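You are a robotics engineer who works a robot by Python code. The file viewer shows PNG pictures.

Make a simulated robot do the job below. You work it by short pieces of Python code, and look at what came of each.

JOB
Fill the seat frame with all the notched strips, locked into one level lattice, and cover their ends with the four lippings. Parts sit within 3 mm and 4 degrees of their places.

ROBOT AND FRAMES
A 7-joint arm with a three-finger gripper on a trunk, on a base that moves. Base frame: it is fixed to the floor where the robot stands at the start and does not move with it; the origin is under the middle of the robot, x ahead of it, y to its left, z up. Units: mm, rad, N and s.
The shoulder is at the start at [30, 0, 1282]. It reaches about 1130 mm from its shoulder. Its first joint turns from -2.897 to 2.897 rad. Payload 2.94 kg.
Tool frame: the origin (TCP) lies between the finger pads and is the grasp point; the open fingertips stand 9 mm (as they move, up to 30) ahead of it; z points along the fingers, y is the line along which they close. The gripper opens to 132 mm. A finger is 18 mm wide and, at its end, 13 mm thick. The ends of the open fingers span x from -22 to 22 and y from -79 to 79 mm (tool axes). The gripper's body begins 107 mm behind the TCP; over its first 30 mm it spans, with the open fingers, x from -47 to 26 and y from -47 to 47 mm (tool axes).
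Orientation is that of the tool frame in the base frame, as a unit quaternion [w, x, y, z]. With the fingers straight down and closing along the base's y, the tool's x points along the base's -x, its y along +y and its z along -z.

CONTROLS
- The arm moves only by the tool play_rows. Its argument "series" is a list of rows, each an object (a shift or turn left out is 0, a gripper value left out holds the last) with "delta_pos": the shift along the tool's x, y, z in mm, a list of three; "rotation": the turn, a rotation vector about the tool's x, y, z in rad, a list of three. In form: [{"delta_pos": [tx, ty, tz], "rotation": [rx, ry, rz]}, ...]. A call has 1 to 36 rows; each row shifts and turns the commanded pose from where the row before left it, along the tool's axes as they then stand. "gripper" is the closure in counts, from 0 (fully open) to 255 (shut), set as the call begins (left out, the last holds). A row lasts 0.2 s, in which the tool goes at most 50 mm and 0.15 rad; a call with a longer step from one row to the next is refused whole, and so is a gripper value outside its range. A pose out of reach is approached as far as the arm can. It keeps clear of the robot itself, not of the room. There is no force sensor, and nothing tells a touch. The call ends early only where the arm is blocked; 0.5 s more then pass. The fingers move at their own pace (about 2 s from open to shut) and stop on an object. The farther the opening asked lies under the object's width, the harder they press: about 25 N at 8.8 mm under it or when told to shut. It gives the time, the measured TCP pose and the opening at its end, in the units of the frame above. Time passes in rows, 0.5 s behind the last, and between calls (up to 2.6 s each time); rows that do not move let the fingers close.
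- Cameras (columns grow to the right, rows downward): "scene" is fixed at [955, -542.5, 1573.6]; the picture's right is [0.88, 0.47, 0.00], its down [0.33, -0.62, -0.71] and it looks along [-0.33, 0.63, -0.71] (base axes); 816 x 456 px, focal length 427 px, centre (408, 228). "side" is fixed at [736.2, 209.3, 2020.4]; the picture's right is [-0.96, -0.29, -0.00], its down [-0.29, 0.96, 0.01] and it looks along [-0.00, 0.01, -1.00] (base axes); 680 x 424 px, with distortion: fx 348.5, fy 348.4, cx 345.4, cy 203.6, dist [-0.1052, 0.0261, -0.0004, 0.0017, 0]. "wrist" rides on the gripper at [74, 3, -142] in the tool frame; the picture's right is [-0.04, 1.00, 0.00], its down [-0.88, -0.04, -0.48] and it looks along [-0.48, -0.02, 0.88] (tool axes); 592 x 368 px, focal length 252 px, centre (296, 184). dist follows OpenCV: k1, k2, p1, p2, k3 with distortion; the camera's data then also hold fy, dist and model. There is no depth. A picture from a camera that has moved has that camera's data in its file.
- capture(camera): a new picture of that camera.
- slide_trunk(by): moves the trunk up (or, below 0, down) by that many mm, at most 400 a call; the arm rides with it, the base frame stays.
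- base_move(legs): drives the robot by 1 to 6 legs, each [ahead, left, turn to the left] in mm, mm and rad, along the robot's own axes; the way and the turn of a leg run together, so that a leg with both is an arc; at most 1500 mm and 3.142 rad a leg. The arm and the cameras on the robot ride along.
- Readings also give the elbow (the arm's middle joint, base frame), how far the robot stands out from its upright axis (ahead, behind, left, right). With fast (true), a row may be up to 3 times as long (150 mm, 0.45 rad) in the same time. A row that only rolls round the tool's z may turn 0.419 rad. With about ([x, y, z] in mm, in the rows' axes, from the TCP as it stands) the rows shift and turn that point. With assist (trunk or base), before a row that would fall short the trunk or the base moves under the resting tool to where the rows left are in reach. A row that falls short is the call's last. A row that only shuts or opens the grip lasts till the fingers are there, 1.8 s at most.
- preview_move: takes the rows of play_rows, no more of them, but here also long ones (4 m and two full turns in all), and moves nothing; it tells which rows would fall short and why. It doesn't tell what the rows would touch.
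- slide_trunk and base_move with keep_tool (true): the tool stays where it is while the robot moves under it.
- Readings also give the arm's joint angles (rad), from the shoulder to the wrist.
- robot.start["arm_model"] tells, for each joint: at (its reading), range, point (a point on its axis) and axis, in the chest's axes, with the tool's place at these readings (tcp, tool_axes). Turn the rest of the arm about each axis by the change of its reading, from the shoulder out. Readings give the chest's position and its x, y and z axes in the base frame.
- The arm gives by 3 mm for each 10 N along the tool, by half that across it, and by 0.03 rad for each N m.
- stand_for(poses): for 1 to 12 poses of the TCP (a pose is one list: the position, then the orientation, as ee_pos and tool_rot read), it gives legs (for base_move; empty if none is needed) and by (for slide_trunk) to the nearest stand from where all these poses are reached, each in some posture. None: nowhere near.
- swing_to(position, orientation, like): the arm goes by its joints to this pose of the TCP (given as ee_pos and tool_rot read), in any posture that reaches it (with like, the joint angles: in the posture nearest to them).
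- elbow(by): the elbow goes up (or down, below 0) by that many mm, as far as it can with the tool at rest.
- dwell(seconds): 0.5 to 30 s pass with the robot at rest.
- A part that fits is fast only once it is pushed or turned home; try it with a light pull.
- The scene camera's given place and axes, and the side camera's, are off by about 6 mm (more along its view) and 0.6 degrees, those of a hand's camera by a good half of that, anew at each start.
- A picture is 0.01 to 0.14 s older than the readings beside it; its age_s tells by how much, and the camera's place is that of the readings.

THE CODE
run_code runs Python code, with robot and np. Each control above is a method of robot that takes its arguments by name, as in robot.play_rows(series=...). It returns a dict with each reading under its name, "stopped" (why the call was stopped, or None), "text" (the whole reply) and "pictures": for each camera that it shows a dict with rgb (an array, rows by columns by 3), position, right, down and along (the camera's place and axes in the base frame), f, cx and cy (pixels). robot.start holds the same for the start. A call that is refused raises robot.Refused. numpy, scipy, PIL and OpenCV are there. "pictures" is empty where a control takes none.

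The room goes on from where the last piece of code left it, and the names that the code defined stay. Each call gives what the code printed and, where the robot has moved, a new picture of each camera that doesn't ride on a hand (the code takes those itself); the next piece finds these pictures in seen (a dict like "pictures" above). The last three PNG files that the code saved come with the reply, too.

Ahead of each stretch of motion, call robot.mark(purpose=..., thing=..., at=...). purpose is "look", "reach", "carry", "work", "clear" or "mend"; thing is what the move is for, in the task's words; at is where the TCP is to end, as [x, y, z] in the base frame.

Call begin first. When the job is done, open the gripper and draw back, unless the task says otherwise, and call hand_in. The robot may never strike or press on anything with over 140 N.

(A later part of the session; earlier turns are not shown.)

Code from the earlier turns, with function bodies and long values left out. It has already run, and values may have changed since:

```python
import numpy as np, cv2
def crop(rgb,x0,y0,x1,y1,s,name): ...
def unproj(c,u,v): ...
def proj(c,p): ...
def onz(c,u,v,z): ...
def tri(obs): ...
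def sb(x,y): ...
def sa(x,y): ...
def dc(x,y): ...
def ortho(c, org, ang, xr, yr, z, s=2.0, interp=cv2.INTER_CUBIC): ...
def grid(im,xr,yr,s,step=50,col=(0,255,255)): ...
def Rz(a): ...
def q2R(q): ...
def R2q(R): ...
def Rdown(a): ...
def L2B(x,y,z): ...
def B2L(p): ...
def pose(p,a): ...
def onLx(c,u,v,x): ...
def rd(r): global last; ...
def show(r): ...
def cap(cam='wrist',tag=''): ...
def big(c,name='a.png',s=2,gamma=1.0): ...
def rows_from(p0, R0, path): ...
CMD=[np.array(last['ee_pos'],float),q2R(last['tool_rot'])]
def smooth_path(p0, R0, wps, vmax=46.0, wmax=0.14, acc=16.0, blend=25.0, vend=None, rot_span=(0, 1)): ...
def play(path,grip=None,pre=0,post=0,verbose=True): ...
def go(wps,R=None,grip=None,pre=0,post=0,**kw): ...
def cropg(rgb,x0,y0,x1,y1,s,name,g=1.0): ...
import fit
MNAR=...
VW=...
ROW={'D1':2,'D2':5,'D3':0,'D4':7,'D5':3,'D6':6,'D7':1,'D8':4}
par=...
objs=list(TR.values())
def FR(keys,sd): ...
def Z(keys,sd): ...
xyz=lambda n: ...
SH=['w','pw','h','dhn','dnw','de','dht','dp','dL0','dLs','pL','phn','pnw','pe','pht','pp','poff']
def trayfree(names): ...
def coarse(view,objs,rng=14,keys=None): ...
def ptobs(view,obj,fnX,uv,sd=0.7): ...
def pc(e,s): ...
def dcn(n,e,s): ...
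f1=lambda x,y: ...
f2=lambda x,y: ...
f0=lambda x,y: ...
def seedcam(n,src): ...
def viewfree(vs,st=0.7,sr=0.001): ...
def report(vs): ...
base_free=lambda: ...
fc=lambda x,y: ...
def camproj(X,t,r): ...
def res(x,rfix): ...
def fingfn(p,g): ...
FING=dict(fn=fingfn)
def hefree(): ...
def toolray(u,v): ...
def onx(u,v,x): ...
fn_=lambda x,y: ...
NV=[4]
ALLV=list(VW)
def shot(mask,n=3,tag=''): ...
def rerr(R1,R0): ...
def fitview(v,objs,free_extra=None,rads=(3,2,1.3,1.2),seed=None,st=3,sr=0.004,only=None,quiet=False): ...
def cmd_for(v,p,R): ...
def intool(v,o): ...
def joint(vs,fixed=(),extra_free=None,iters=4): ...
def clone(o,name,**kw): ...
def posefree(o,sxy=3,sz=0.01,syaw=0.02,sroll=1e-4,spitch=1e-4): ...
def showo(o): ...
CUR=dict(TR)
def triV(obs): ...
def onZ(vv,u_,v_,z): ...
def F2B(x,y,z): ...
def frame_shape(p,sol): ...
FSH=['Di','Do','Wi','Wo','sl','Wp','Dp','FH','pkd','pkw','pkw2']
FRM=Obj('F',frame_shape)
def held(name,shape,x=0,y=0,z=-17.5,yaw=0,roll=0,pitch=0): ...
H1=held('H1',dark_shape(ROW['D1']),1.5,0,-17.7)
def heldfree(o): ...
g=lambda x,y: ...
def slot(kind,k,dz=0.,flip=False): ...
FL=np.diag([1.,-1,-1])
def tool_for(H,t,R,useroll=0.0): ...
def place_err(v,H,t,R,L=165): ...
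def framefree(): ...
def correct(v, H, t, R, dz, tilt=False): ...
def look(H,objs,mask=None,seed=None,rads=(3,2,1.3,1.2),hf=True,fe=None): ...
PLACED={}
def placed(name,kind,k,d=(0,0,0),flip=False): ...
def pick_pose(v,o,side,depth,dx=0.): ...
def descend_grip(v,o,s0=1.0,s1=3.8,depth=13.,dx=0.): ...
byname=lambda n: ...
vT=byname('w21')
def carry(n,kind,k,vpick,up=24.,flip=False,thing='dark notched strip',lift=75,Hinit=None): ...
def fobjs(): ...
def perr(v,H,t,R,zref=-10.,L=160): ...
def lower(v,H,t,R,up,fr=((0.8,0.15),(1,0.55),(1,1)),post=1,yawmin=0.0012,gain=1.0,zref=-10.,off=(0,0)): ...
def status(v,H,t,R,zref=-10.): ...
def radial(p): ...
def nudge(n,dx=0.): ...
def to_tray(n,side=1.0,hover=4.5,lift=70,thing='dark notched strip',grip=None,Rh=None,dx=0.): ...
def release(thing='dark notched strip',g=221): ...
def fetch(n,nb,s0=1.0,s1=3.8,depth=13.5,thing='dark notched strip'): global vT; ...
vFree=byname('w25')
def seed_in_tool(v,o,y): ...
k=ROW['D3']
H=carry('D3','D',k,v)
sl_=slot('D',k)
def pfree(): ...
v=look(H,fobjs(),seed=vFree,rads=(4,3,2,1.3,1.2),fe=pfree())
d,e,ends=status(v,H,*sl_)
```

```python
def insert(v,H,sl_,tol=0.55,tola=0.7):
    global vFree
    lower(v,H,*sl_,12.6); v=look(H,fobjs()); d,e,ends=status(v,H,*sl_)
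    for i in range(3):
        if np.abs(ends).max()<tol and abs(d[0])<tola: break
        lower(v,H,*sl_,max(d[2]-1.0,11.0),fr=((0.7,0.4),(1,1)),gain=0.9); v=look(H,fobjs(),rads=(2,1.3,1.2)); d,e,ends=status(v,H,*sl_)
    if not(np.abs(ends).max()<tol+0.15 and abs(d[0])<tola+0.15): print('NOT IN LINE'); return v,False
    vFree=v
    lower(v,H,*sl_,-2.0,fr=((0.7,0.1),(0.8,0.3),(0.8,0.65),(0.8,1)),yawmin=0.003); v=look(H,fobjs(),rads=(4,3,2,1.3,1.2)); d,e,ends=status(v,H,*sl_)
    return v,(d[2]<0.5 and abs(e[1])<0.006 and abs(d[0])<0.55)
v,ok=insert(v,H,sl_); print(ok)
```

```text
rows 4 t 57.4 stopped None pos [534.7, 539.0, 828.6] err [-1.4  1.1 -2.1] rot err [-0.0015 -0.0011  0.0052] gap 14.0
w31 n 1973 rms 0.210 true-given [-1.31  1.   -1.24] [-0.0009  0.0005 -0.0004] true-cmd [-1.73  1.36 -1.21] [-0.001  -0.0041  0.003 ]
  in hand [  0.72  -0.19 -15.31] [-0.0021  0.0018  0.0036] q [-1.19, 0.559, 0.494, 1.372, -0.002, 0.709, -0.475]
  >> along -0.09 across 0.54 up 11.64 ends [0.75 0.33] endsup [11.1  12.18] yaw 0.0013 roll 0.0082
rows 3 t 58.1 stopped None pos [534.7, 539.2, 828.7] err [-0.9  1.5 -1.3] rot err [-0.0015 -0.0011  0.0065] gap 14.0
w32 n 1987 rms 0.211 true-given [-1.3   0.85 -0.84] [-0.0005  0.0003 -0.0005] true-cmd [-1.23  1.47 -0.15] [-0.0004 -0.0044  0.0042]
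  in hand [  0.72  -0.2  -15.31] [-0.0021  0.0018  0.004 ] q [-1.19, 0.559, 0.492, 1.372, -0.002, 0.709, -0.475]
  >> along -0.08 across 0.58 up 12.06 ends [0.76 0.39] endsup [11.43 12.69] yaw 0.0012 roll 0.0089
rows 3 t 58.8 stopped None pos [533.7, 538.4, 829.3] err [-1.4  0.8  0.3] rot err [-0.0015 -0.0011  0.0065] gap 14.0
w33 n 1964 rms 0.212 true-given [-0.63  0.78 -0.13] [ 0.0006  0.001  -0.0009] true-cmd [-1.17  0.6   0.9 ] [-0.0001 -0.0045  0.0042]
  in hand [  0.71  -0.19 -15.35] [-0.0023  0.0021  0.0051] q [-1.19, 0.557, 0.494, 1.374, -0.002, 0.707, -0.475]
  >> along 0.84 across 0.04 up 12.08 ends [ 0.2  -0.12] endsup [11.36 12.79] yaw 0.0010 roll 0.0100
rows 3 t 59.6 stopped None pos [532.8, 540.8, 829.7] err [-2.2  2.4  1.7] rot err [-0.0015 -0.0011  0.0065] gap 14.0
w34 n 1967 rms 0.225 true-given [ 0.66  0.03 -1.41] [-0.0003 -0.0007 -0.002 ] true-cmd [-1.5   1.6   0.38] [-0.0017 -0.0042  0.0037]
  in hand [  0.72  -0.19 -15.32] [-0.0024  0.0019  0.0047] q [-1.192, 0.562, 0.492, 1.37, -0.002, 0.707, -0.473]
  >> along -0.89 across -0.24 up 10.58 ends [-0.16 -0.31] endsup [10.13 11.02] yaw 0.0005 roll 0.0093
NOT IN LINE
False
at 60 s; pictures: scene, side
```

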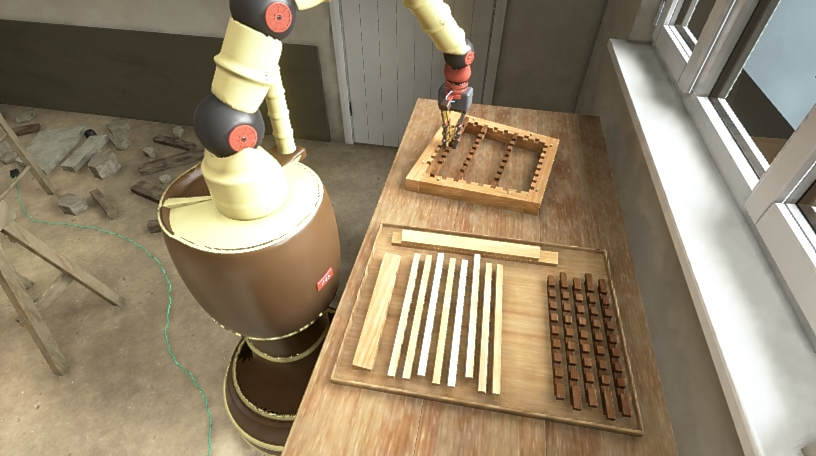

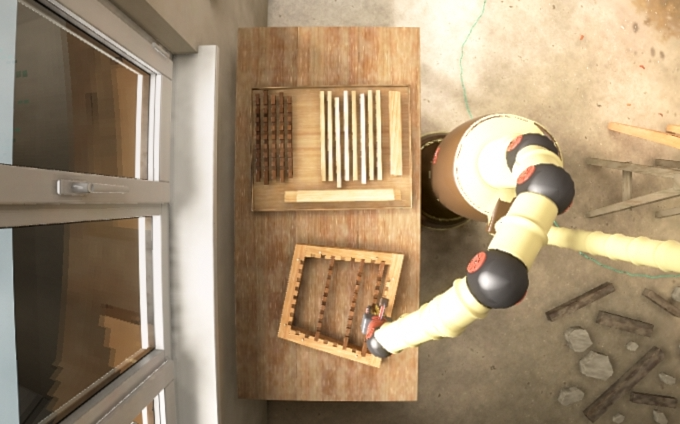

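```python
vFree=v
lower(v,H,*sl_,-2.0,fr=((0.55,0.06),(0.6,0.25),(0.6,0.6),(0.6,1)),yawmin=0.003); v=look(H,fobjs(),rads=(4,3,2,1.3,1.2)); d,e,ends=status(v,H,*sl_)
overlay(par,v,fobjs()+[H],'a.png',s=2)
```

```text
rows 5 t 60.7 stopped None pos [534.2, 539.5, 821.9] err [-1.   1.7  6.5] rot err [-0.0042 -0.004   0.0051] gap 14.0
w35 n 1966 rms 0.221 true-given [0.3  0.87 0.49] [-0.0006 -0.      0.0003] true-cmd [-0.98  1.17  7.13] [-0.0049 -0.0057  0.0038]
  in hand [  0.24  -0.09 -15.6 ] [-0.0027 -0.0252 -0.0031] q [-1.19, 0.576, 0.496, 1.36, -0.005, 0.705, -0.471]
  >> along -0.00 across 0.44 up 4.48 ends [0.45 0.42] endsup [8.9  0.06] yaw 0.0001 roll 0.0027
at 61 s; pictures: scene, side, a.png
```

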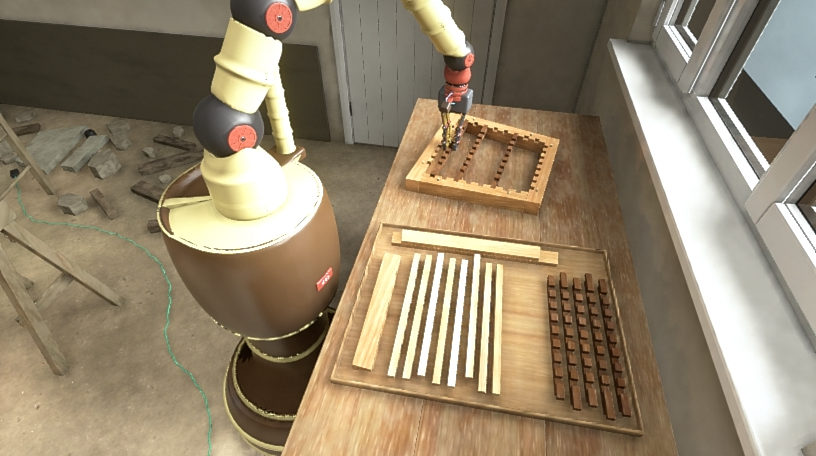

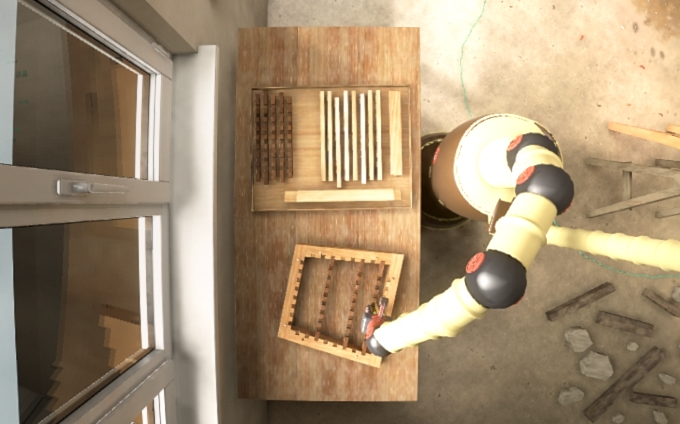

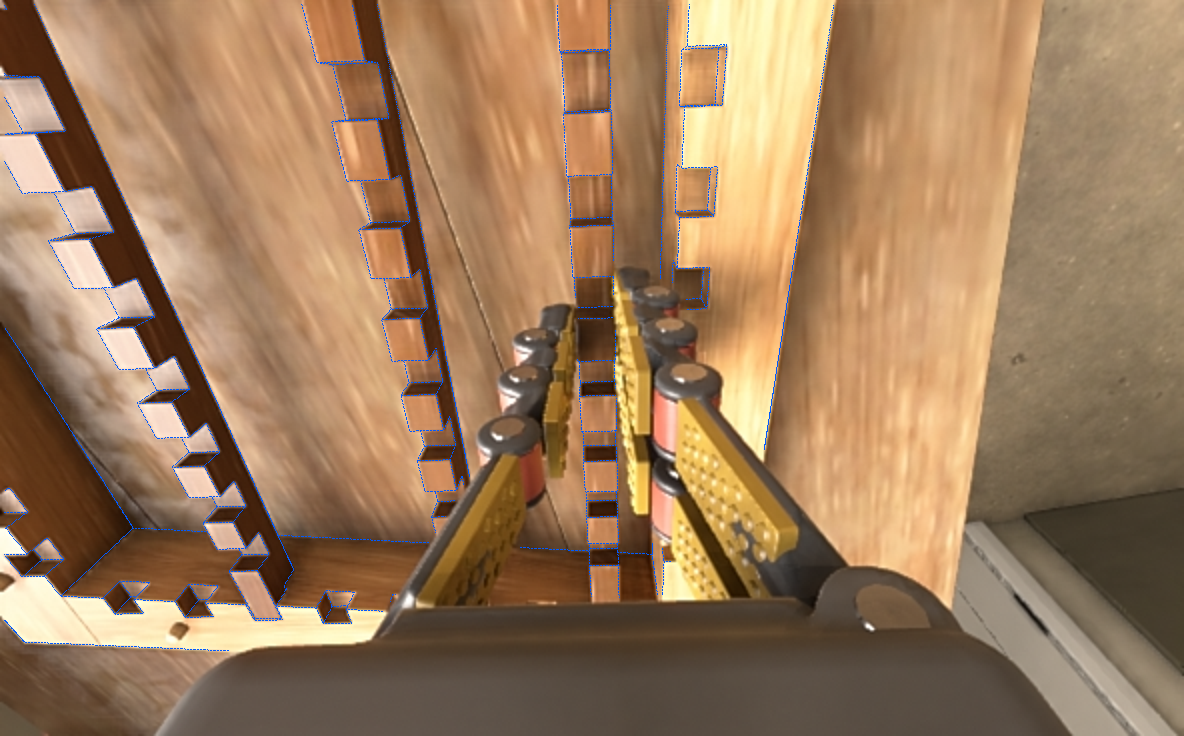

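```python
robot.mark(purpose='mend',thing='dark notched strip',at=[float(a) for a in CMD[0]])
t_,Rs=sl_; p0,R0=CMD[0].copy(),CMD[1].copy()
play([(p0+Rs@[0,-0.3,3.0],Rz(-0.004)@R0),(p0+Rs@[0,-0.6,3.5],Rz(-0.011)@R0),(p0+Rs@[0,-0.6,3.0],Rz(-0.011)@R0),(p0+Rs@[0,-0.4,1.0],Rz(-0.004)@R0),(p0+Rs@[0,-0.4,-1.0],R0)],post=1)
par[H.name+'.pitch']=-0.01
v=look(H,fobjs(),rads=(4,3,2,1.3,1.2)); d,e,ends=status(v,H,*sl_)
```

```text
rows 6 t 62.2 stopped None pos [534.2, 539.8, 821.8] err [-0.6  2.   7.4] rot err [-0.0015 -0.0011  0.0008] gap 14.0
w36 n 1976 rms 0.223 true-given [0.34 1.1  0.56] [ 0.0014 -0.0007 -0.0022] true-cmd [-0.52  1.45  8.08] [-0.0006 -0.0031  0.0003]
  in hand [  0.27  -0.18 -15.39] [-0.0003 -0.03    0.0062] q [-1.19, 0.578, 0.496, 1.358, -0.002, 0.703, -0.471]
  >> along -0.27 across 0.46 up 4.64 ends [0.33 0.59] endsup [9.11 0.17] yaw -0.0008 roll 0.0098
at 62 s; pictures: scene, side
```

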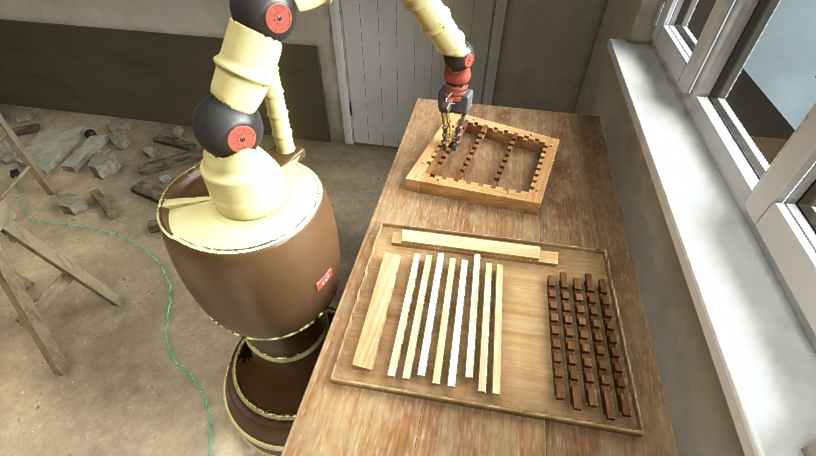

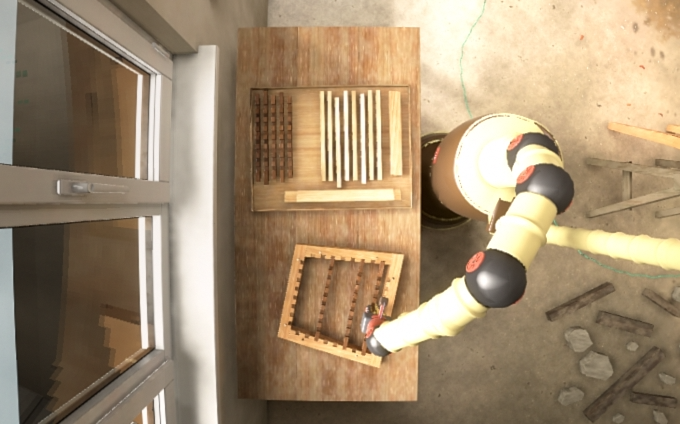

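```python
p0,R0=CMD[0].copy(),CMD[1].copy()
play([(p0+Rs@[0,0,5.0],R0),(p0+Rs@[0,-0.2,9.0],Rz(-0.002)@R0),(p0+Rs@[0,-0.4,9.0],Rz(-0.003)@R0)],post=1)
v=look(H,fobjs(),rads=(4,3,2,1.3,1.2)); d,e,ends=status(v,H,*sl_)
cropg(v.img,230,0,400,140,8,'a.png',0.8)
```

```text
rows 4 t 63.1 stopped None pos [534.0, 537.7, 824.8] err [-0.4 -0.1  1.4] rot err [-0.0045  0.0016  0.001 ] gap 14.0
w37 n 1963 rms 0.224 true-given [ 0.12 -0.28 -1.18] [-0.0011 -0.0012 -0.0007] true-cmd [-1.2   0.39  0.38] [-0.0027 -0.0019  0.0022]
  in hand [  0.31  -0.07 -15.36] [-0.0016 -0.0293 -0.0048] q [-1.19, 0.565, 0.497, 1.37, 0.0, 0.702, -0.469]
  >> along 0.80 across -0.75 up 5.97 ends [-1.3  -0.21] endsup [10.64  1.3 ] yaw -0.0034 roll -0.0027
at 63 s; pictures: scene, side, a.png
```

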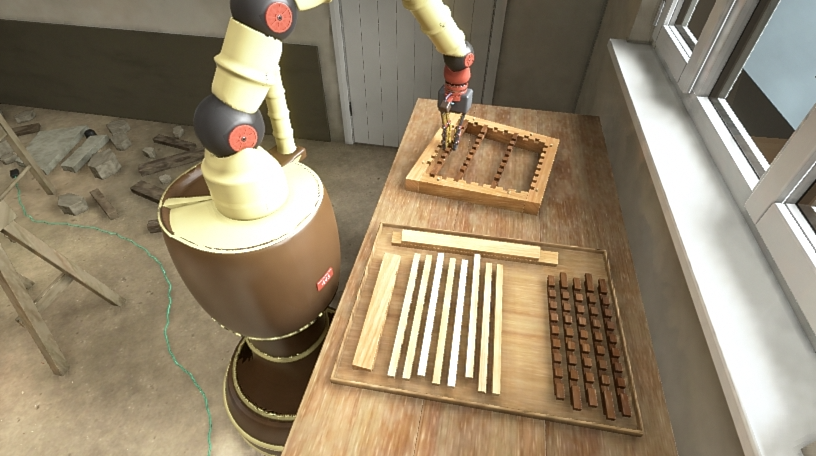

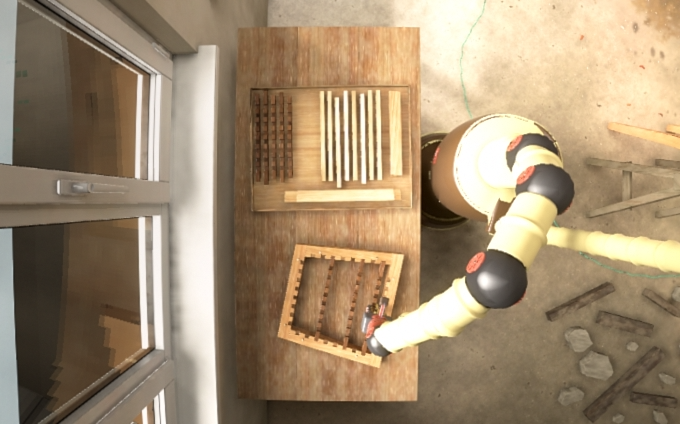

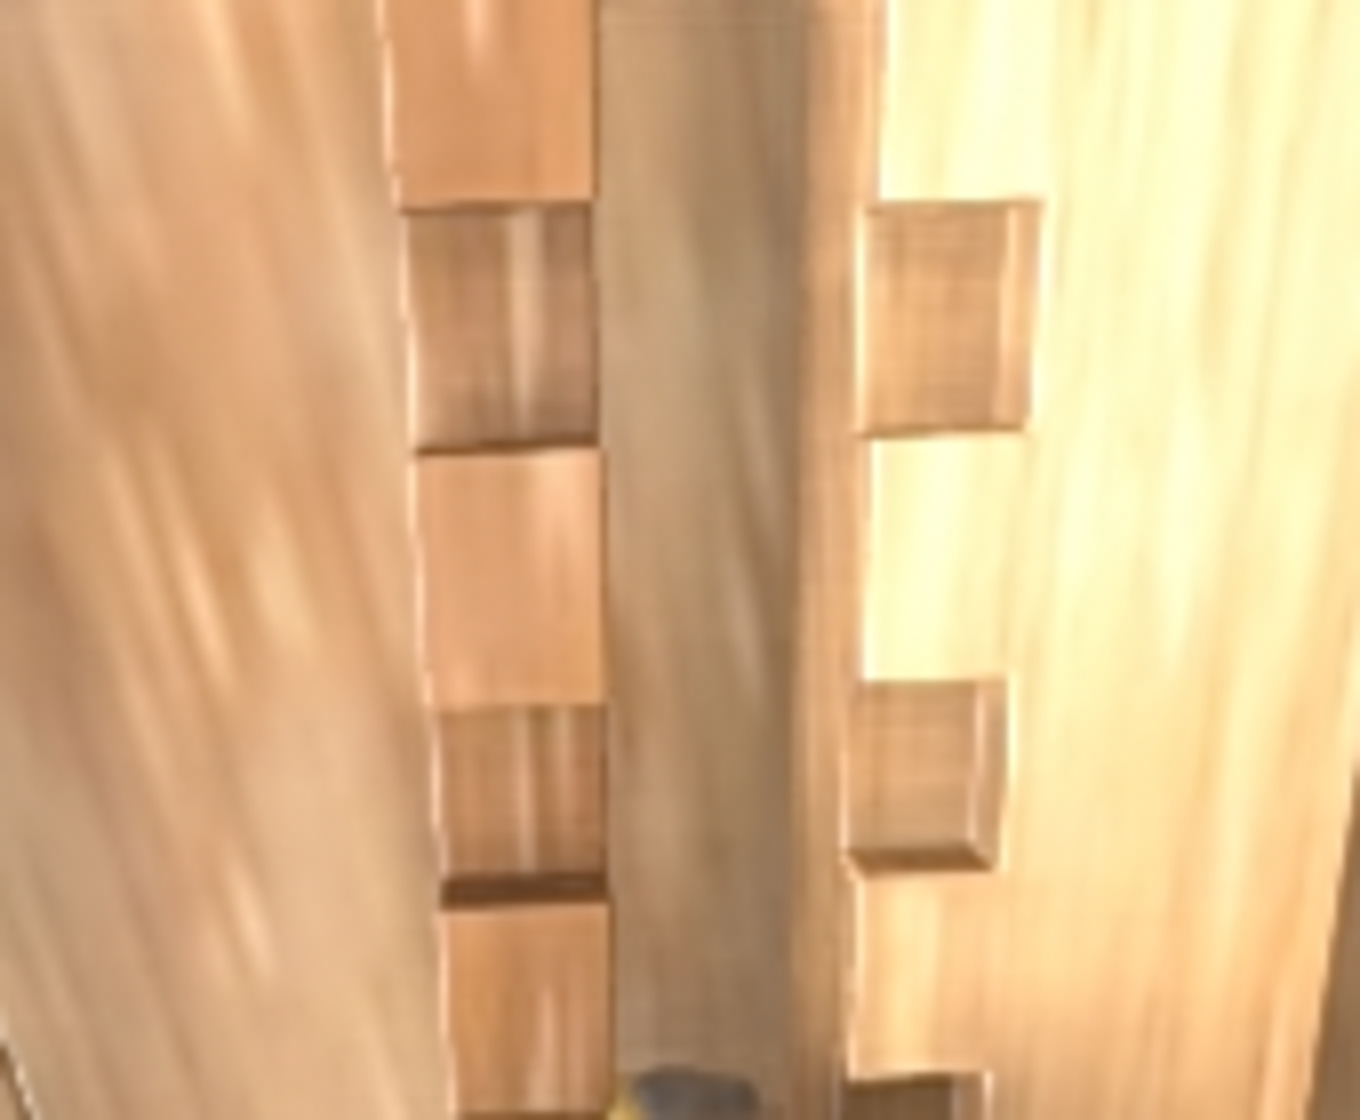

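```python
p0,R0=CMD[0].copy(),CMD[1].copy()
play([(p0+Rs@[-0.9,0.3,-0.3],Rz(0.002)@R0),(p0+Rs@[-1.0,0.45,-1.5],Rz(0.004)@R0),(p0+Rs@[-1.0,0.45,-2.5],Rz(0.007)@R0),(p0+Rs@[-0.8,0.4,-3.2],Rz(0.007)@R0),(p0+Rs@[-0.7,0.3,-4.2],Rz(0.003)@R0)],post=1)
v=look(H,fobjs(),rads=(4,3,2,1.3,1.2)); d,e,ends=status(v,H,*sl_)
```

```text
rows 6 t 64.4 stopped None pos [534.2, 539.3, 820.4] err [-0.4  0.8  1.2] rot err [0.004  0.002  0.0008] gap 14.0
w38 n 2124 rms 0.249 true-given [ 0.25 -0.14  0.75] [ 0.0006 -0.0004 -0.0007] true-cmd [-0.9   0.83  1.5 ] [ 0.0028 -0.0008 -0.    ]
  in hand [  0.21   0.33 -15.86] [-0.0004 -0.0203 -0.0413] q [-1.189, 0.572, 0.499, 1.365, 0.005, 0.693, -0.478]
  >> along -0.64 across -0.08 up 2.38 ends [-0.34  0.19] endsup [4.73 0.03] yaw -0.0017 roll -0.0396
at 64 s; pictures: scene, side
```

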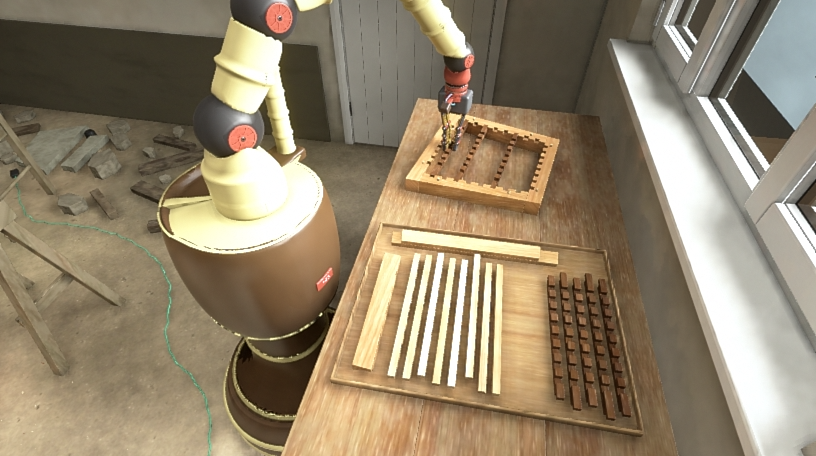

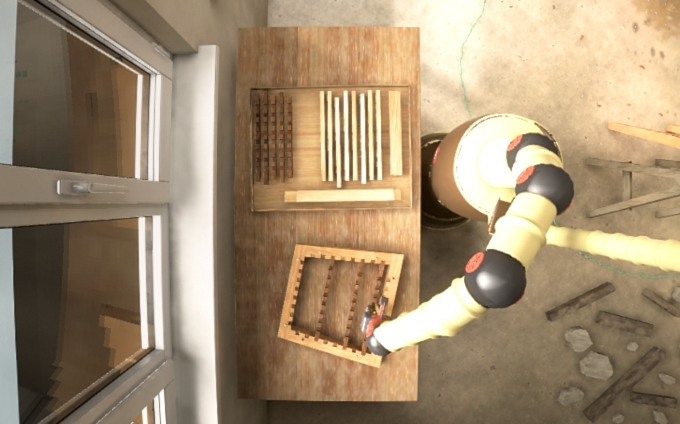

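```python
p0,R0=CMD[0].copy(),CMD[1].copy()
play([(p0+Rs@[0.35,0.0,-2.5],R0),(p0+Rs@[0.4,0.0,-4.6],R0)],post=1)
par[H.name+'.roll']=0; par[H.name+'.pitch']=0; par[H.name+'.y']=-0.2
v=look(H,fobjs(),rads=(4,3,2,1.3,1.2)); d,e,ends=status(v,H,*sl_)
```

```text
rows 3 t 65.1 stopped None pos [533.6, 538.5, 817.2] err [-1.1  0.4  2.6] rot err [0.0097 0.0023 0.0023] gap 14.0
w39 n 2111 rms 0.246 true-given [-0.85  1.18 -0.91] [ 0.0015 -0.0014 -0.0006] true-cmd [-1.03  1.2   2.87] [ 0.0068 -0.0004  0.0001]
  in hand [  0.39   0.26 -15.92] [-0.0017 -0.0044 -0.0382] q [-1.189, 0.574, 0.503, 1.367, 0.009, 0.684, -0.482]
  >> along -0.70 across -0.22 up -0.90 ends [-0.61  0.17] endsup [-1.76 -0.04] yaw -0.0024 roll -0.0367
at 65 s; pictures: scene, side
```

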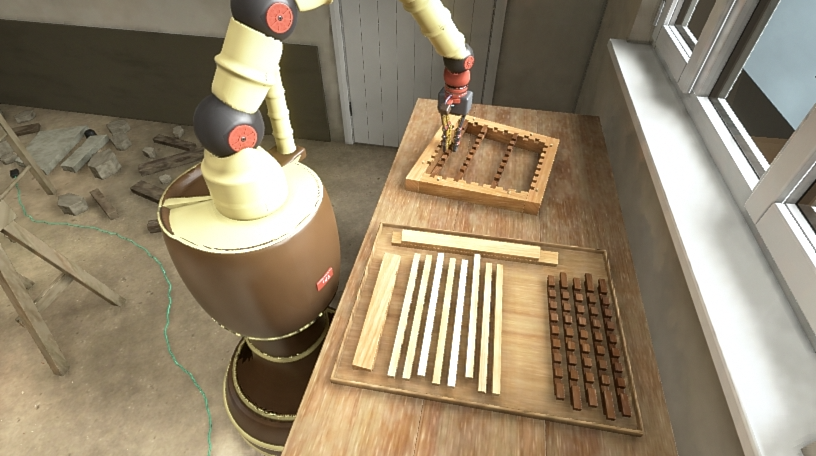

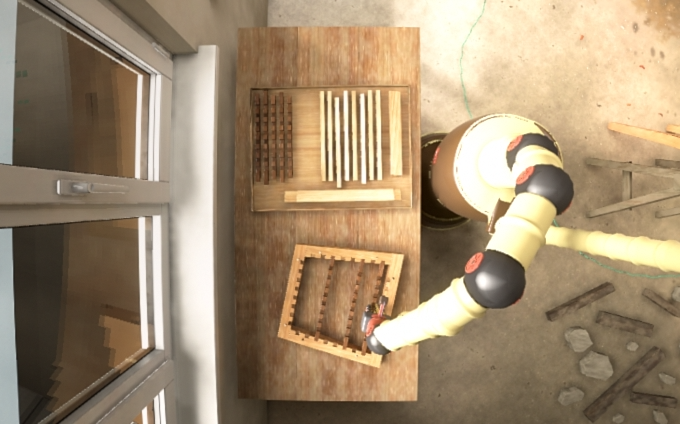

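```python
overlay(par,v,fobjs()+[H],'a.png',s=7,roi=(230,0,400,140),gamma=0.8)
p0,R0=CMD[0].copy(),CMD[1].copy()
play([(p0+Rs@[0.2,0.1,1.6],R0),(p0+Rs@[0.5,0.15,1.8],R0)],post=1)
par[H.name+'.roll']=0; par[H.name+'.pitch']=0; par[H.name+'.y']=-0.2; par[H.name+'.z']=-15.4
v=look(H,fobjs(),rads=(2,1.3,1.2),fe=pfree()); d,e,ends=status(v,H,*sl_)
for o in PLACED.values(): print(o.name,[round(par[o.name+'.'+a],4) for a in ('x','y','z','yaw')])
overlay(par,v,fobjs()+[H],'b.png',s=7,roi=(230,0,400,140),gamma=0.8)
```

```text
rows 3 t 65.8 stopped None pos [533.5, 538.5, 817.2] err [-1.4  0.9  0.8] rot err [ 0.007  -0.0007  0.0023] gap 14.0
w40 n 1962 rms 0.228 true-given [-0.95  1.27 -1.36] [ 0.0023 -0.0023 -0.0009] true-cmd [-1.43  1.84  0.6 ] [ 0.0075 -0.0027 -0.0004]
  in hand [  0.58  -0.03 -15.37] [-0.0036 -0.0075 -0.0119] q [-1.189, 0.572, 0.503, 1.368, 0.007, 0.684, -0.478]
  >> along -0.67 across -0.37 up -0.83 ends [-1.15  0.4 ] endsup [-1.26 -0.4 ] yaw -0.0048 roll -0.0079
inD1 [-52.508, 0.1139, -0.3902, -1.5719]
inD2 [52.0351, -0.1168, -0.2128, -1.5722]
at 66 s; pictures: scene, side, a.png, b.png
```

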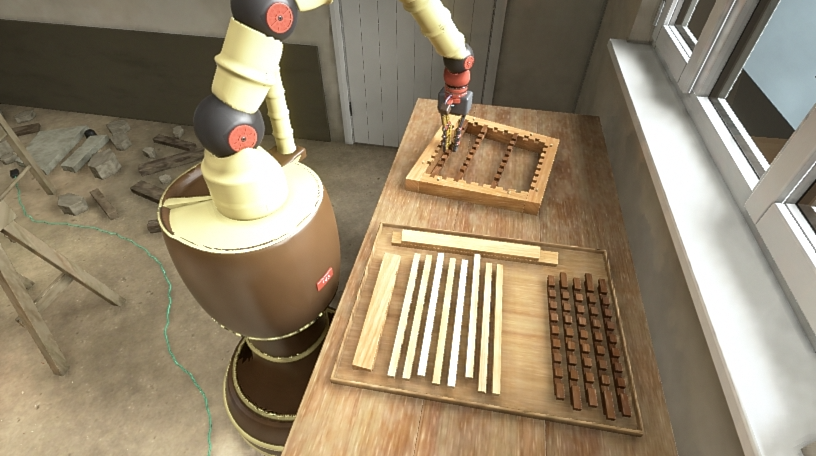

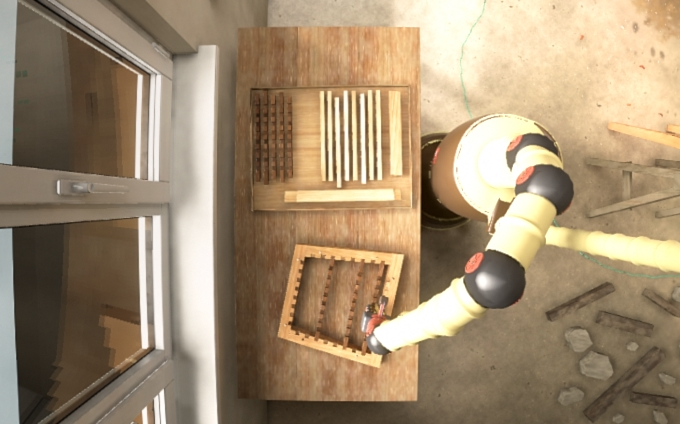

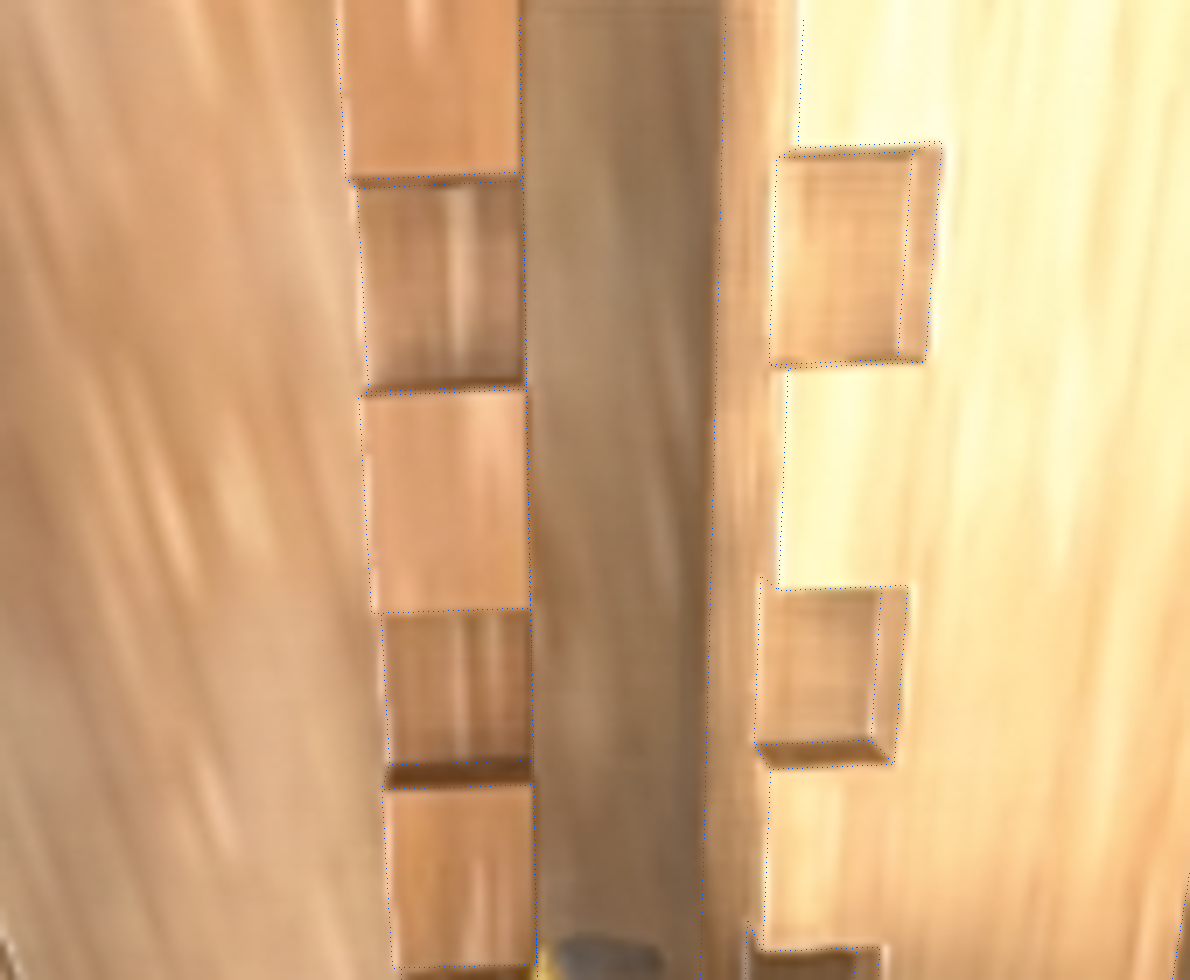

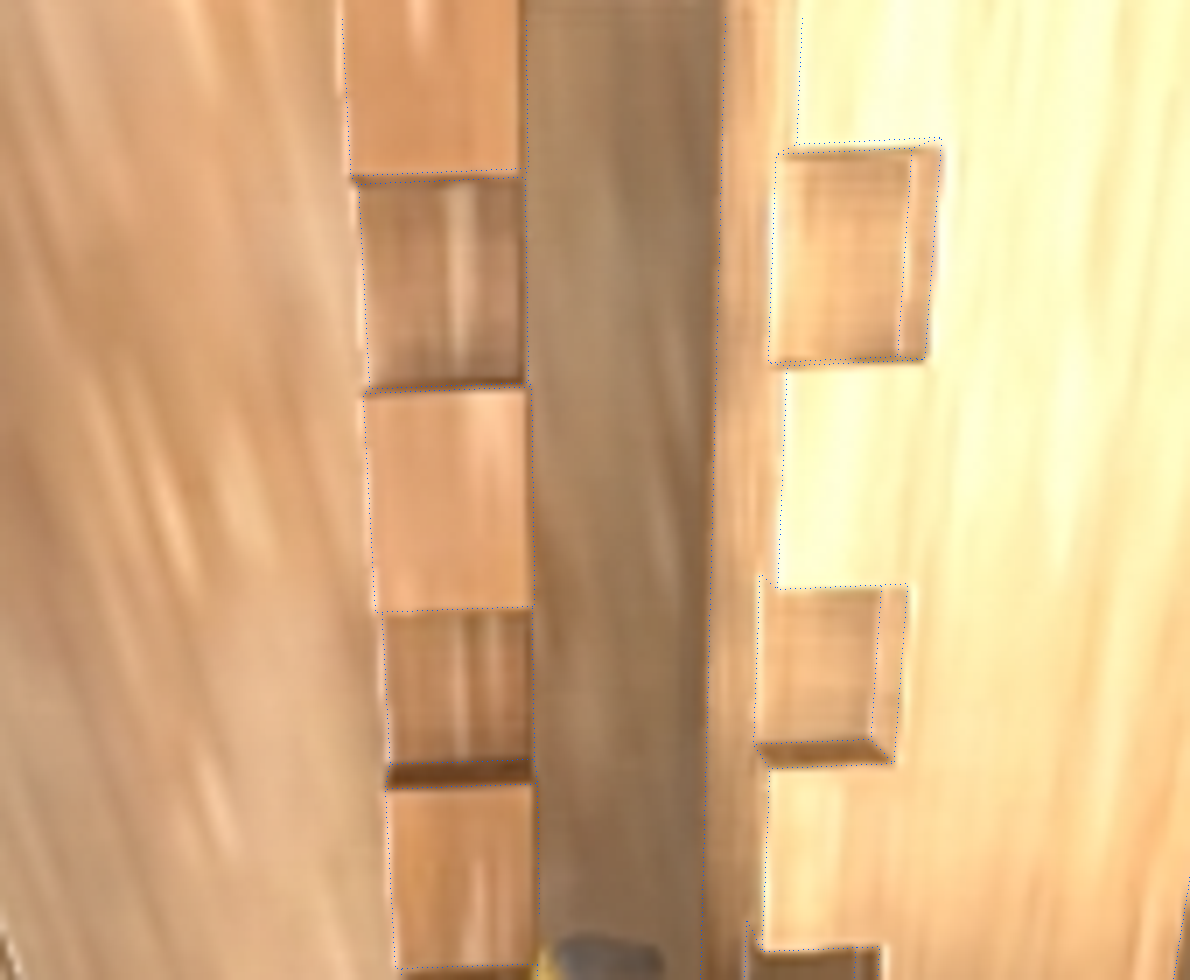

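```python
src2=open('fit.py').read().replace("wt=np.clip(b/18,0.2,1.0)","wt=np.clip((b-3)/22,0.05,1.0)")
open('fit.py','w').write(src2)
exec(src2[src2.index('def measure'):src2.index('def gres')],fit.__dict__); measure=fit.measure
FV=[u for u in ALLV if hasattr(u,'objs') and FRM in u.objs and u.name not in ('w10','w13','w14')]
print([u.name for u in FV])
# each view gets its own copy of the held strip pose
for u in FV:
    hs=[o for o in u.objs if o.held]
    u.objs=[o for o in u.objs if not o.held]
    if hs:
        n0=hs[0].name; grp={'H1':'H1','HD2':'HD2'}.get(n0,n0)
        if n0=='HD3' and int(u.name[1:])<35:
            if 'HD3e.x' not in par: HD3e=held('HD3e',hs[0].shape,0.7,-0.2,-15.33,-0.002,0.005,0.002)
            u.objs.append(HD3e)
        elif n0=='HD3' and u.name!='w40': pass
        else: u.objs.append(hs[0])
FV=[u for u in FV if any(o.held for o in u.objs)]
par.update({'HD3.y':-0.2,'HD3.roll':0.005,'HD3.yaw':-0.002})
for it in range(2):
    G=[]
    for u in FV: u.G=measure(Dflt(par),u,u.objs,rad=1.2,thr=7); G+=u.G
    for u in VW[:6]:
        if it==0: u.G=measure(Dflt(par),u,getattr(u,'objs',objs),rad=1.2,thr=7)
        G+=u.G
    free={**base_free(),**viewfree(FV+VW[:6],1.0,0.0015),**hefree(),**framefree(),**pfree()}
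    for n_ in ('H1','HD2','HD3e','HD3'): free.update(heldfree(Obj(n_,None)))
    for n_ in ('D2a','P8a'): free.update(FR([n_+'.x',n_+'.y'],3)); free.update(FR([n_+'.yaw'],0.02))
    for k_ in list(free):
        if k_.startswith('scene') or k_.startswith('side'): free.pop(k_)
    free['dp']=(32.0,0.01)
    sd,n_,s=solve(par,G,free,iters=3,extra=[FING]); print(n_,s)
report(FV); print({k_:round(par[k_],2) for k_ in SH+FSH+['wrist.b','wrist.bs']})
for n_ in ('H1','HD2','HD3e','HD3','inD1','inD2','F'): print(n_,[round(par[n_+'.'+a],4) for a in ('x','y','z','yaw','pitch','roll')])
sl_=slot('D',k); status(v,H,*sl_)
for nm in ('w15','w16','w17','w19'): status(byname(nm),H1,*slot('D',2))
for nm in ('w34',): status(byname(nm),HD3e,*sl_)
```

```text
['w7', 'w9', 'w11', 'w12', 'w15', 'w16', 'w17', 'w18', 'w19', 'w23', 'w24', 'w25', 'w26', 'w30', 'w31', 'w32', 'w33', 'w34', 'w35', 'w36', 'w37', 'w38', 'w39', 'w40']
50962 0.1818669147536368
51047 0.18081524961996442
he [ 3.13 -1.98 -4.75] [-0.0016  0.0004 -0.0054] ztray 784.37 f 0.0 k1 0.0
  w7 [-0.3 -1.   1.1] [-0.0008  0.0017  0.0007]
  w9 [-0.1  1.   1.1] [ 0.0015  0.0004 -0.0001]
  w11 [-1.2  0.4 -0.8] [-0.0004 -0.      0.0003]
  w12 [-1.1  0.3 -0.8] [-0.0001  0.0002 -0.0003]
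  w15 [-1.1  0.2 -1.1] [-0.0002  0.0006 -0.0004]
  w16 [ 0.5 -0.3  1.8] [-0.0009  0.0011  0.001 ]
  w17 [ 0.9 -0.7 -0.2] [0.0008 0.0002 0.0002]
  w18 [-0.4  0.2  0.6] [-0.0004 -0.0006  0.0012]
  w19 [1.3 0.  1.1] [-0.0017 -0.0006  0.0002]
  w23 [ 0.8 -1.3 -0.7] [0.0009 0.0012 0.0004]
  w24 [ 0.6 -0.9 -0.2] [-0.0003  0.0005  0.0009]
  w25 [ 0.1  0.2 -0.9] [0.0021 0.0016 0.0009]
  w26 [ 0.5 -0.1 -0.7] [0.0001 0.0011 0.0006]
  w30 [0.5 0.3 0.6] [ 0.0009 -0.0008 -0.0003]
  w31 [-0.8  0.8 -0.5] [-0.0011  0.0004 -0.0005]
  w32 [-0.8  0.6 -0.1] [-0.0008  0.0002 -0.0006]
  w33 [-0.2  0.3  0.6] [ 0.0004  0.0005 -0.001 ]
  w34 [ 0.8 -0.8 -0.7] [-0.0007 -0.0009 -0.0021]
  w40 [-0.2  0.7 -0.2] [ 0.0003 -0.0018 -0.0004]
{'w': 13.62, 'pw': 13.79, 'h': 19.76, 'dhn': 10.1, 'dnw': 15.08, 'de': 12.62, 'dht': 9.81, 'dp': 32.0, 'dL0': 347.23, 'dLs': 7.34, 'pL': 321.32, 'phn': 9.37, 'pnw': 15.12, 'pe': 12.11, 'pht': 9.32, 'pp': 34.96, 'poff': 0.03, 'Di': 150.41, 'Do': 189.7, 'Wi': 150.19, 'Wo': 189.81, 'sl': 0.11, 'Wp': 161.75, 'Dp': 161.54, 'FH': 44.95, 'pkd': 10.06, 'pkw': 15.09, 'pkw2': 15.04, 'wrist.b': 0.14, 'wrist.bs': 0.2}
H1 [0.7639, -0.2799, -18.0328, -0.0007, -0.0021, 0.0188]
HD2 [0.159, -0.2588, -17.8954, -0.0007, -0.0001, 0.0193]
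HD3e [0.764, -0.1876, -15.0224, -0.0013, -0.0009, 0.0043]
HD3 [0.6568, -0.0873, -15.0112, -0.0027, -0.0107, -0.0039]
inD1 [-52.1328, 0.1736, -0.2266, -1.5713, -0.0, -0.0]
inD2 [52.3003, -0.0723, -0.0131, -1.5701, 0.0, -0.0]
F [655.9449, 550.0018, 802.8843, 0.0986, 0.0, 0.0]
  >> along -0.33 across -0.10 up 0.30 ends [-0.82  0.61] endsup [ 0.62 -0.02] yaw -0.0045 roll -0.0008
  >> along 0.16 across 0.09 up 11.47 ends [-0.32  0.5 ] endsup [12.39 10.54] yaw -0.0026 roll 0.0150
  >> along 0.74 across -0.37 up 6.38 ends [-0.74  0.  ] endsup [7.54 5.21] yaw -0.0023 roll 0.0148
  >> along 0.24 across 0.24 up 0.22 ends [-0.14  0.62] endsup [ 0.61 -0.18] yaw -0.0024 roll 0.0136
  >> along 0.17 across 0.22 up 0.52 ends [-0.28  0.72] endsup [ 1.52 -0.48] yaw -0.0031 roll 0.0145
  >> along -0.76 across -0.13 up 11.16 ends [-0.04 -0.23] endsup [11.19 11.13] yaw 0.0006 roll 0.0093
at 66 s; pictures: none, as the robot has not moved
```

```python
def seated(v,name,kind,k,Hh=None):
    o=placed(name,kind,k); n=o.name; par[n+'.z']=-0.1
    if Hh is not None:
        t,R=FRM.pose(Dflt(par)); a,B=Hh.pose(Dflt(par),v); q=R.T@(a-t); par[n+'.x'],par[n+'.y']=q[0],q[1]
    keep=(v.G,v.objs)
    fitview(v,fobjs(),{**FR([n+'.x',n+'.y'],1),n+'.yaw':(-np.pi/2 if kind=='D' else 0.,0.003)},rads=(1.5,1.2),quiet=True)
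    x,y=par[n+'.x'],par[n+'.y']
    r=(-y,x-K8[k]*par['pp'],par[n+'.yaw']+np.pi/2) if kind=='D' else (x,y-K8[k]*par['dp'],par[n+'.yaw'])
    print('  seated %s along %.2f across %.2f yaw %.4f'%(name,*r)); return r
seated(v,'D3','D',0,H); seated(byname('w39'),'D3','D',0,H); PLACED.pop('D3')
```

```text
seated D3 along -0.51 across -0.03 yaw -0.0034
  seated D3 along -0.53 across -0.12 yaw -0.0040
at 66 s; pictures: none, as the robot has not moved
```

```python
p0,R0=CMD[0].copy(),CMD[1].copy()
play([(p0+Rs@[0.2,0.1,1.0],Rz(0.002)@R0),(p0+Rs@[0.3,0.1,0.6],Rz(0.002)@R0)],post=1)
v=look(H,fobjs(),rads=(2,1.3,1.2)); d,e,ends=status(v,H,*sl_); r_=seated(v,'D3','D',0,H)
```

```text
rows 3 t 66.7 stopped None pos [533.5, 537.4, 817.6] err [-1.5  0.1  0.6] rot err [ 0.0055  0.0007 -0.0012] gap 14.0
w41 n 1973 rms 0.216 true-given [ 0.17  0.25 -0.64] [-0.0009 -0.0004 -0.0015] true-cmd [-0.85  0.7   1.32] [ 0.0042 -0.0014 -0.0017]
  in hand [  0.45   0.16 -15.67] [-0.0012 -0.0053 -0.0348] q [-1.189, 0.571, 0.503, 1.37, 0.005, 0.684, -0.478]
  >> along 0.26 across -0.13 up -0.20 ends [-0.55  0.3 ] endsup [-0.48  0.08] yaw -0.0026 roll -0.0324
  seated D3 along 0.27 across 0.31 yaw 0.0007
at 67 s; pictures: scene, side
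```

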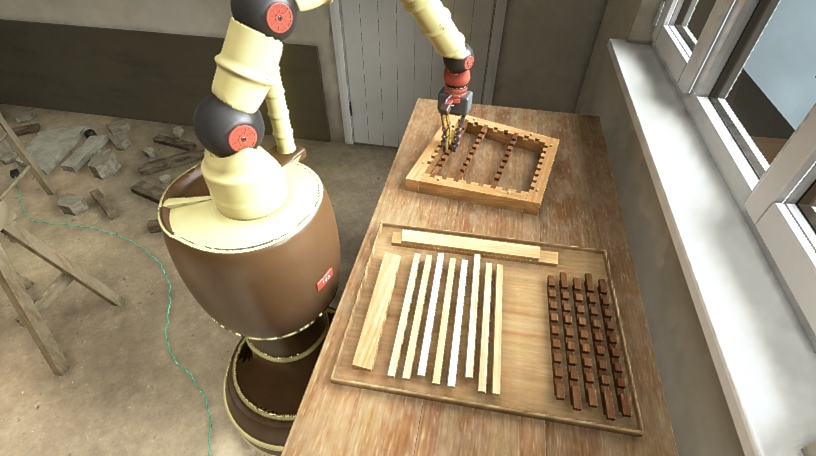

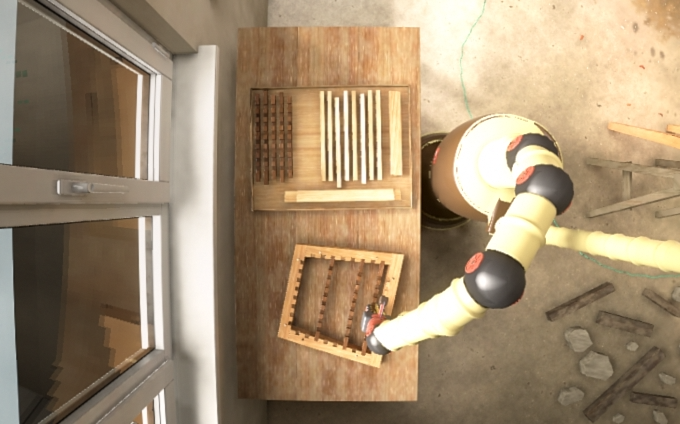

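```python
def heldfree(o):
    n=o.name
    if n[1] in 'D1P': return {n+'.x':(par[n+'.x'],2),n+'.z':(par[n+'.z'],2),n+'.y':(-0.24,0.05),n+'.yaw':(-0.0012,0.0006),n+'.roll':(0.012,0.005),n+'.pitch':(par[n+'.pitch'],0.02)}
    return posefree(o,2,2,0.02,0.05,0.02)
def fetch(n,nb,s0=1.0,s1=3.0,depth=13.5,thing='dark notched strip',tolh=1.0):
    global vT
    to_tray(n,side=s0,thing=thing)
    fe={**posefree(nudge(n))}
    if nb: fe.update(posefree(nudge(nb)))
    v=look(None,list(CUR.values()),MNAR,seed=vT,rads=(4,3,2,1.3,1.2),fe=fe); a,e=intool(v,CUR[n]); print('  hover',a.round(2),e.round(4))
    if abs(a[1]-s0)>tolh or a[2]>-31:
        p_,R_=pick_pose(v,CUR[n],s0,-2.0)
        play([(CMD[0]+(p_-CMD[0])*np.array([a_,a_,b]),R_) for a_,b in ((0.7,0.4),(1,1))],post=1)
        v=look(None,list(CUR.values()),MNAR,rads=(3,2,1.3,1.2)); a,e=intool(v,CUR[n]); print('  hover2',a.round(2),e.round(4))
    vT=v
    descend_grip(v,CUR[n],s0,s1,depth)
    others=[o for m,o in CUR.items() if m not in (n,nb)]
    v=look(None,list(CUR.values()),MNAR,rads=(4,3,2)); a,e=intool(v,CUR[n])
    nudge(n)
    if abs(a[1])>1.8: seed_in_tool(v,CUR[n],1.8*np.sign(a[1]))
    fe=posefree(CUR[n],3,0.5,0.02,0.1)
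    if nb: fe.update(posefree(nudge(nb),3,0.3,0.02,0.01))
    fitview(v,list(CUR.values()),fe,rads=(3,2,1.3,1.2)); a,e=intool(v,CUR[n]); print('  astride',a.round(2),e.round(4))
    if nb:
        showo(CUR[nb]); par[CUR[nb].name+'.roll']=0.; par[CUR[nb].name+'.z']=0.
    return v,a,e
vT=byname('w21'); vFree=byname('w25'); release()
v,a,e=fetch('D4','D5')
overlay(par,v,list(CUR.values()),'a.png',s=2)
```

```text
rows 1 t 67.7 stopped None pos [533.9, 536.9, 817.7] err [-1.1 -0.4  0.7] rot err [0.0027 0.0006 0.0003] gap 17.1
rows 23 t 72.5 stopped None pos [996.4, 38.9, 817.7] err [-0.8 -1.8  0.3] rot err [ 0.0032 -0.0005 -0.0049] gap 17.1
w42 n 3652 rms 0.220 true-given [ 0.34 -0.14  0.82] [ 0.001  -0.0006 -0.0008] true-cmd [-0.62 -2.18  2.35] [ 0.0021 -0.0012 -0.0032]
  hover [ -3.25   1.6  -35.41] [ 0.0037 -0.0027 -0.0024]
rows 4 t 73.8 stopped None pos [993.6, 42.9, 799.9] err [-1.3 -0.5  1.4] rot err [ 0.0032 -0.0005 -0.0049] gap 17.1
w43 n 3623 rms 0.249 true-given [-1.05  0.23  1.4 ] [-0.0005  0.0001 -0.0012] true-cmd [-1.42 -0.69  3.7 ] [ 0.0018 -0.0013 -0.0032]
w43 n 3584 rms 0.233 true-given [-1.06  0.2   1.4 ] [-0.0004 -0.     -0.0012] true-cmd [-1.43 -0.71  3.7 ] [ 0.0019 -0.0014 -0.0033]
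  astride [  1.59   1.79 -18.13] [ 0.0029 -0.0024 -0.0569]
D5_44 L [ 9.9031e+02 -2.6779e+02 -1.1000e-01] yaw -71.72 roll -0.67 pitch -0.00
at 74 s; pictures: scene, side, a.png
```

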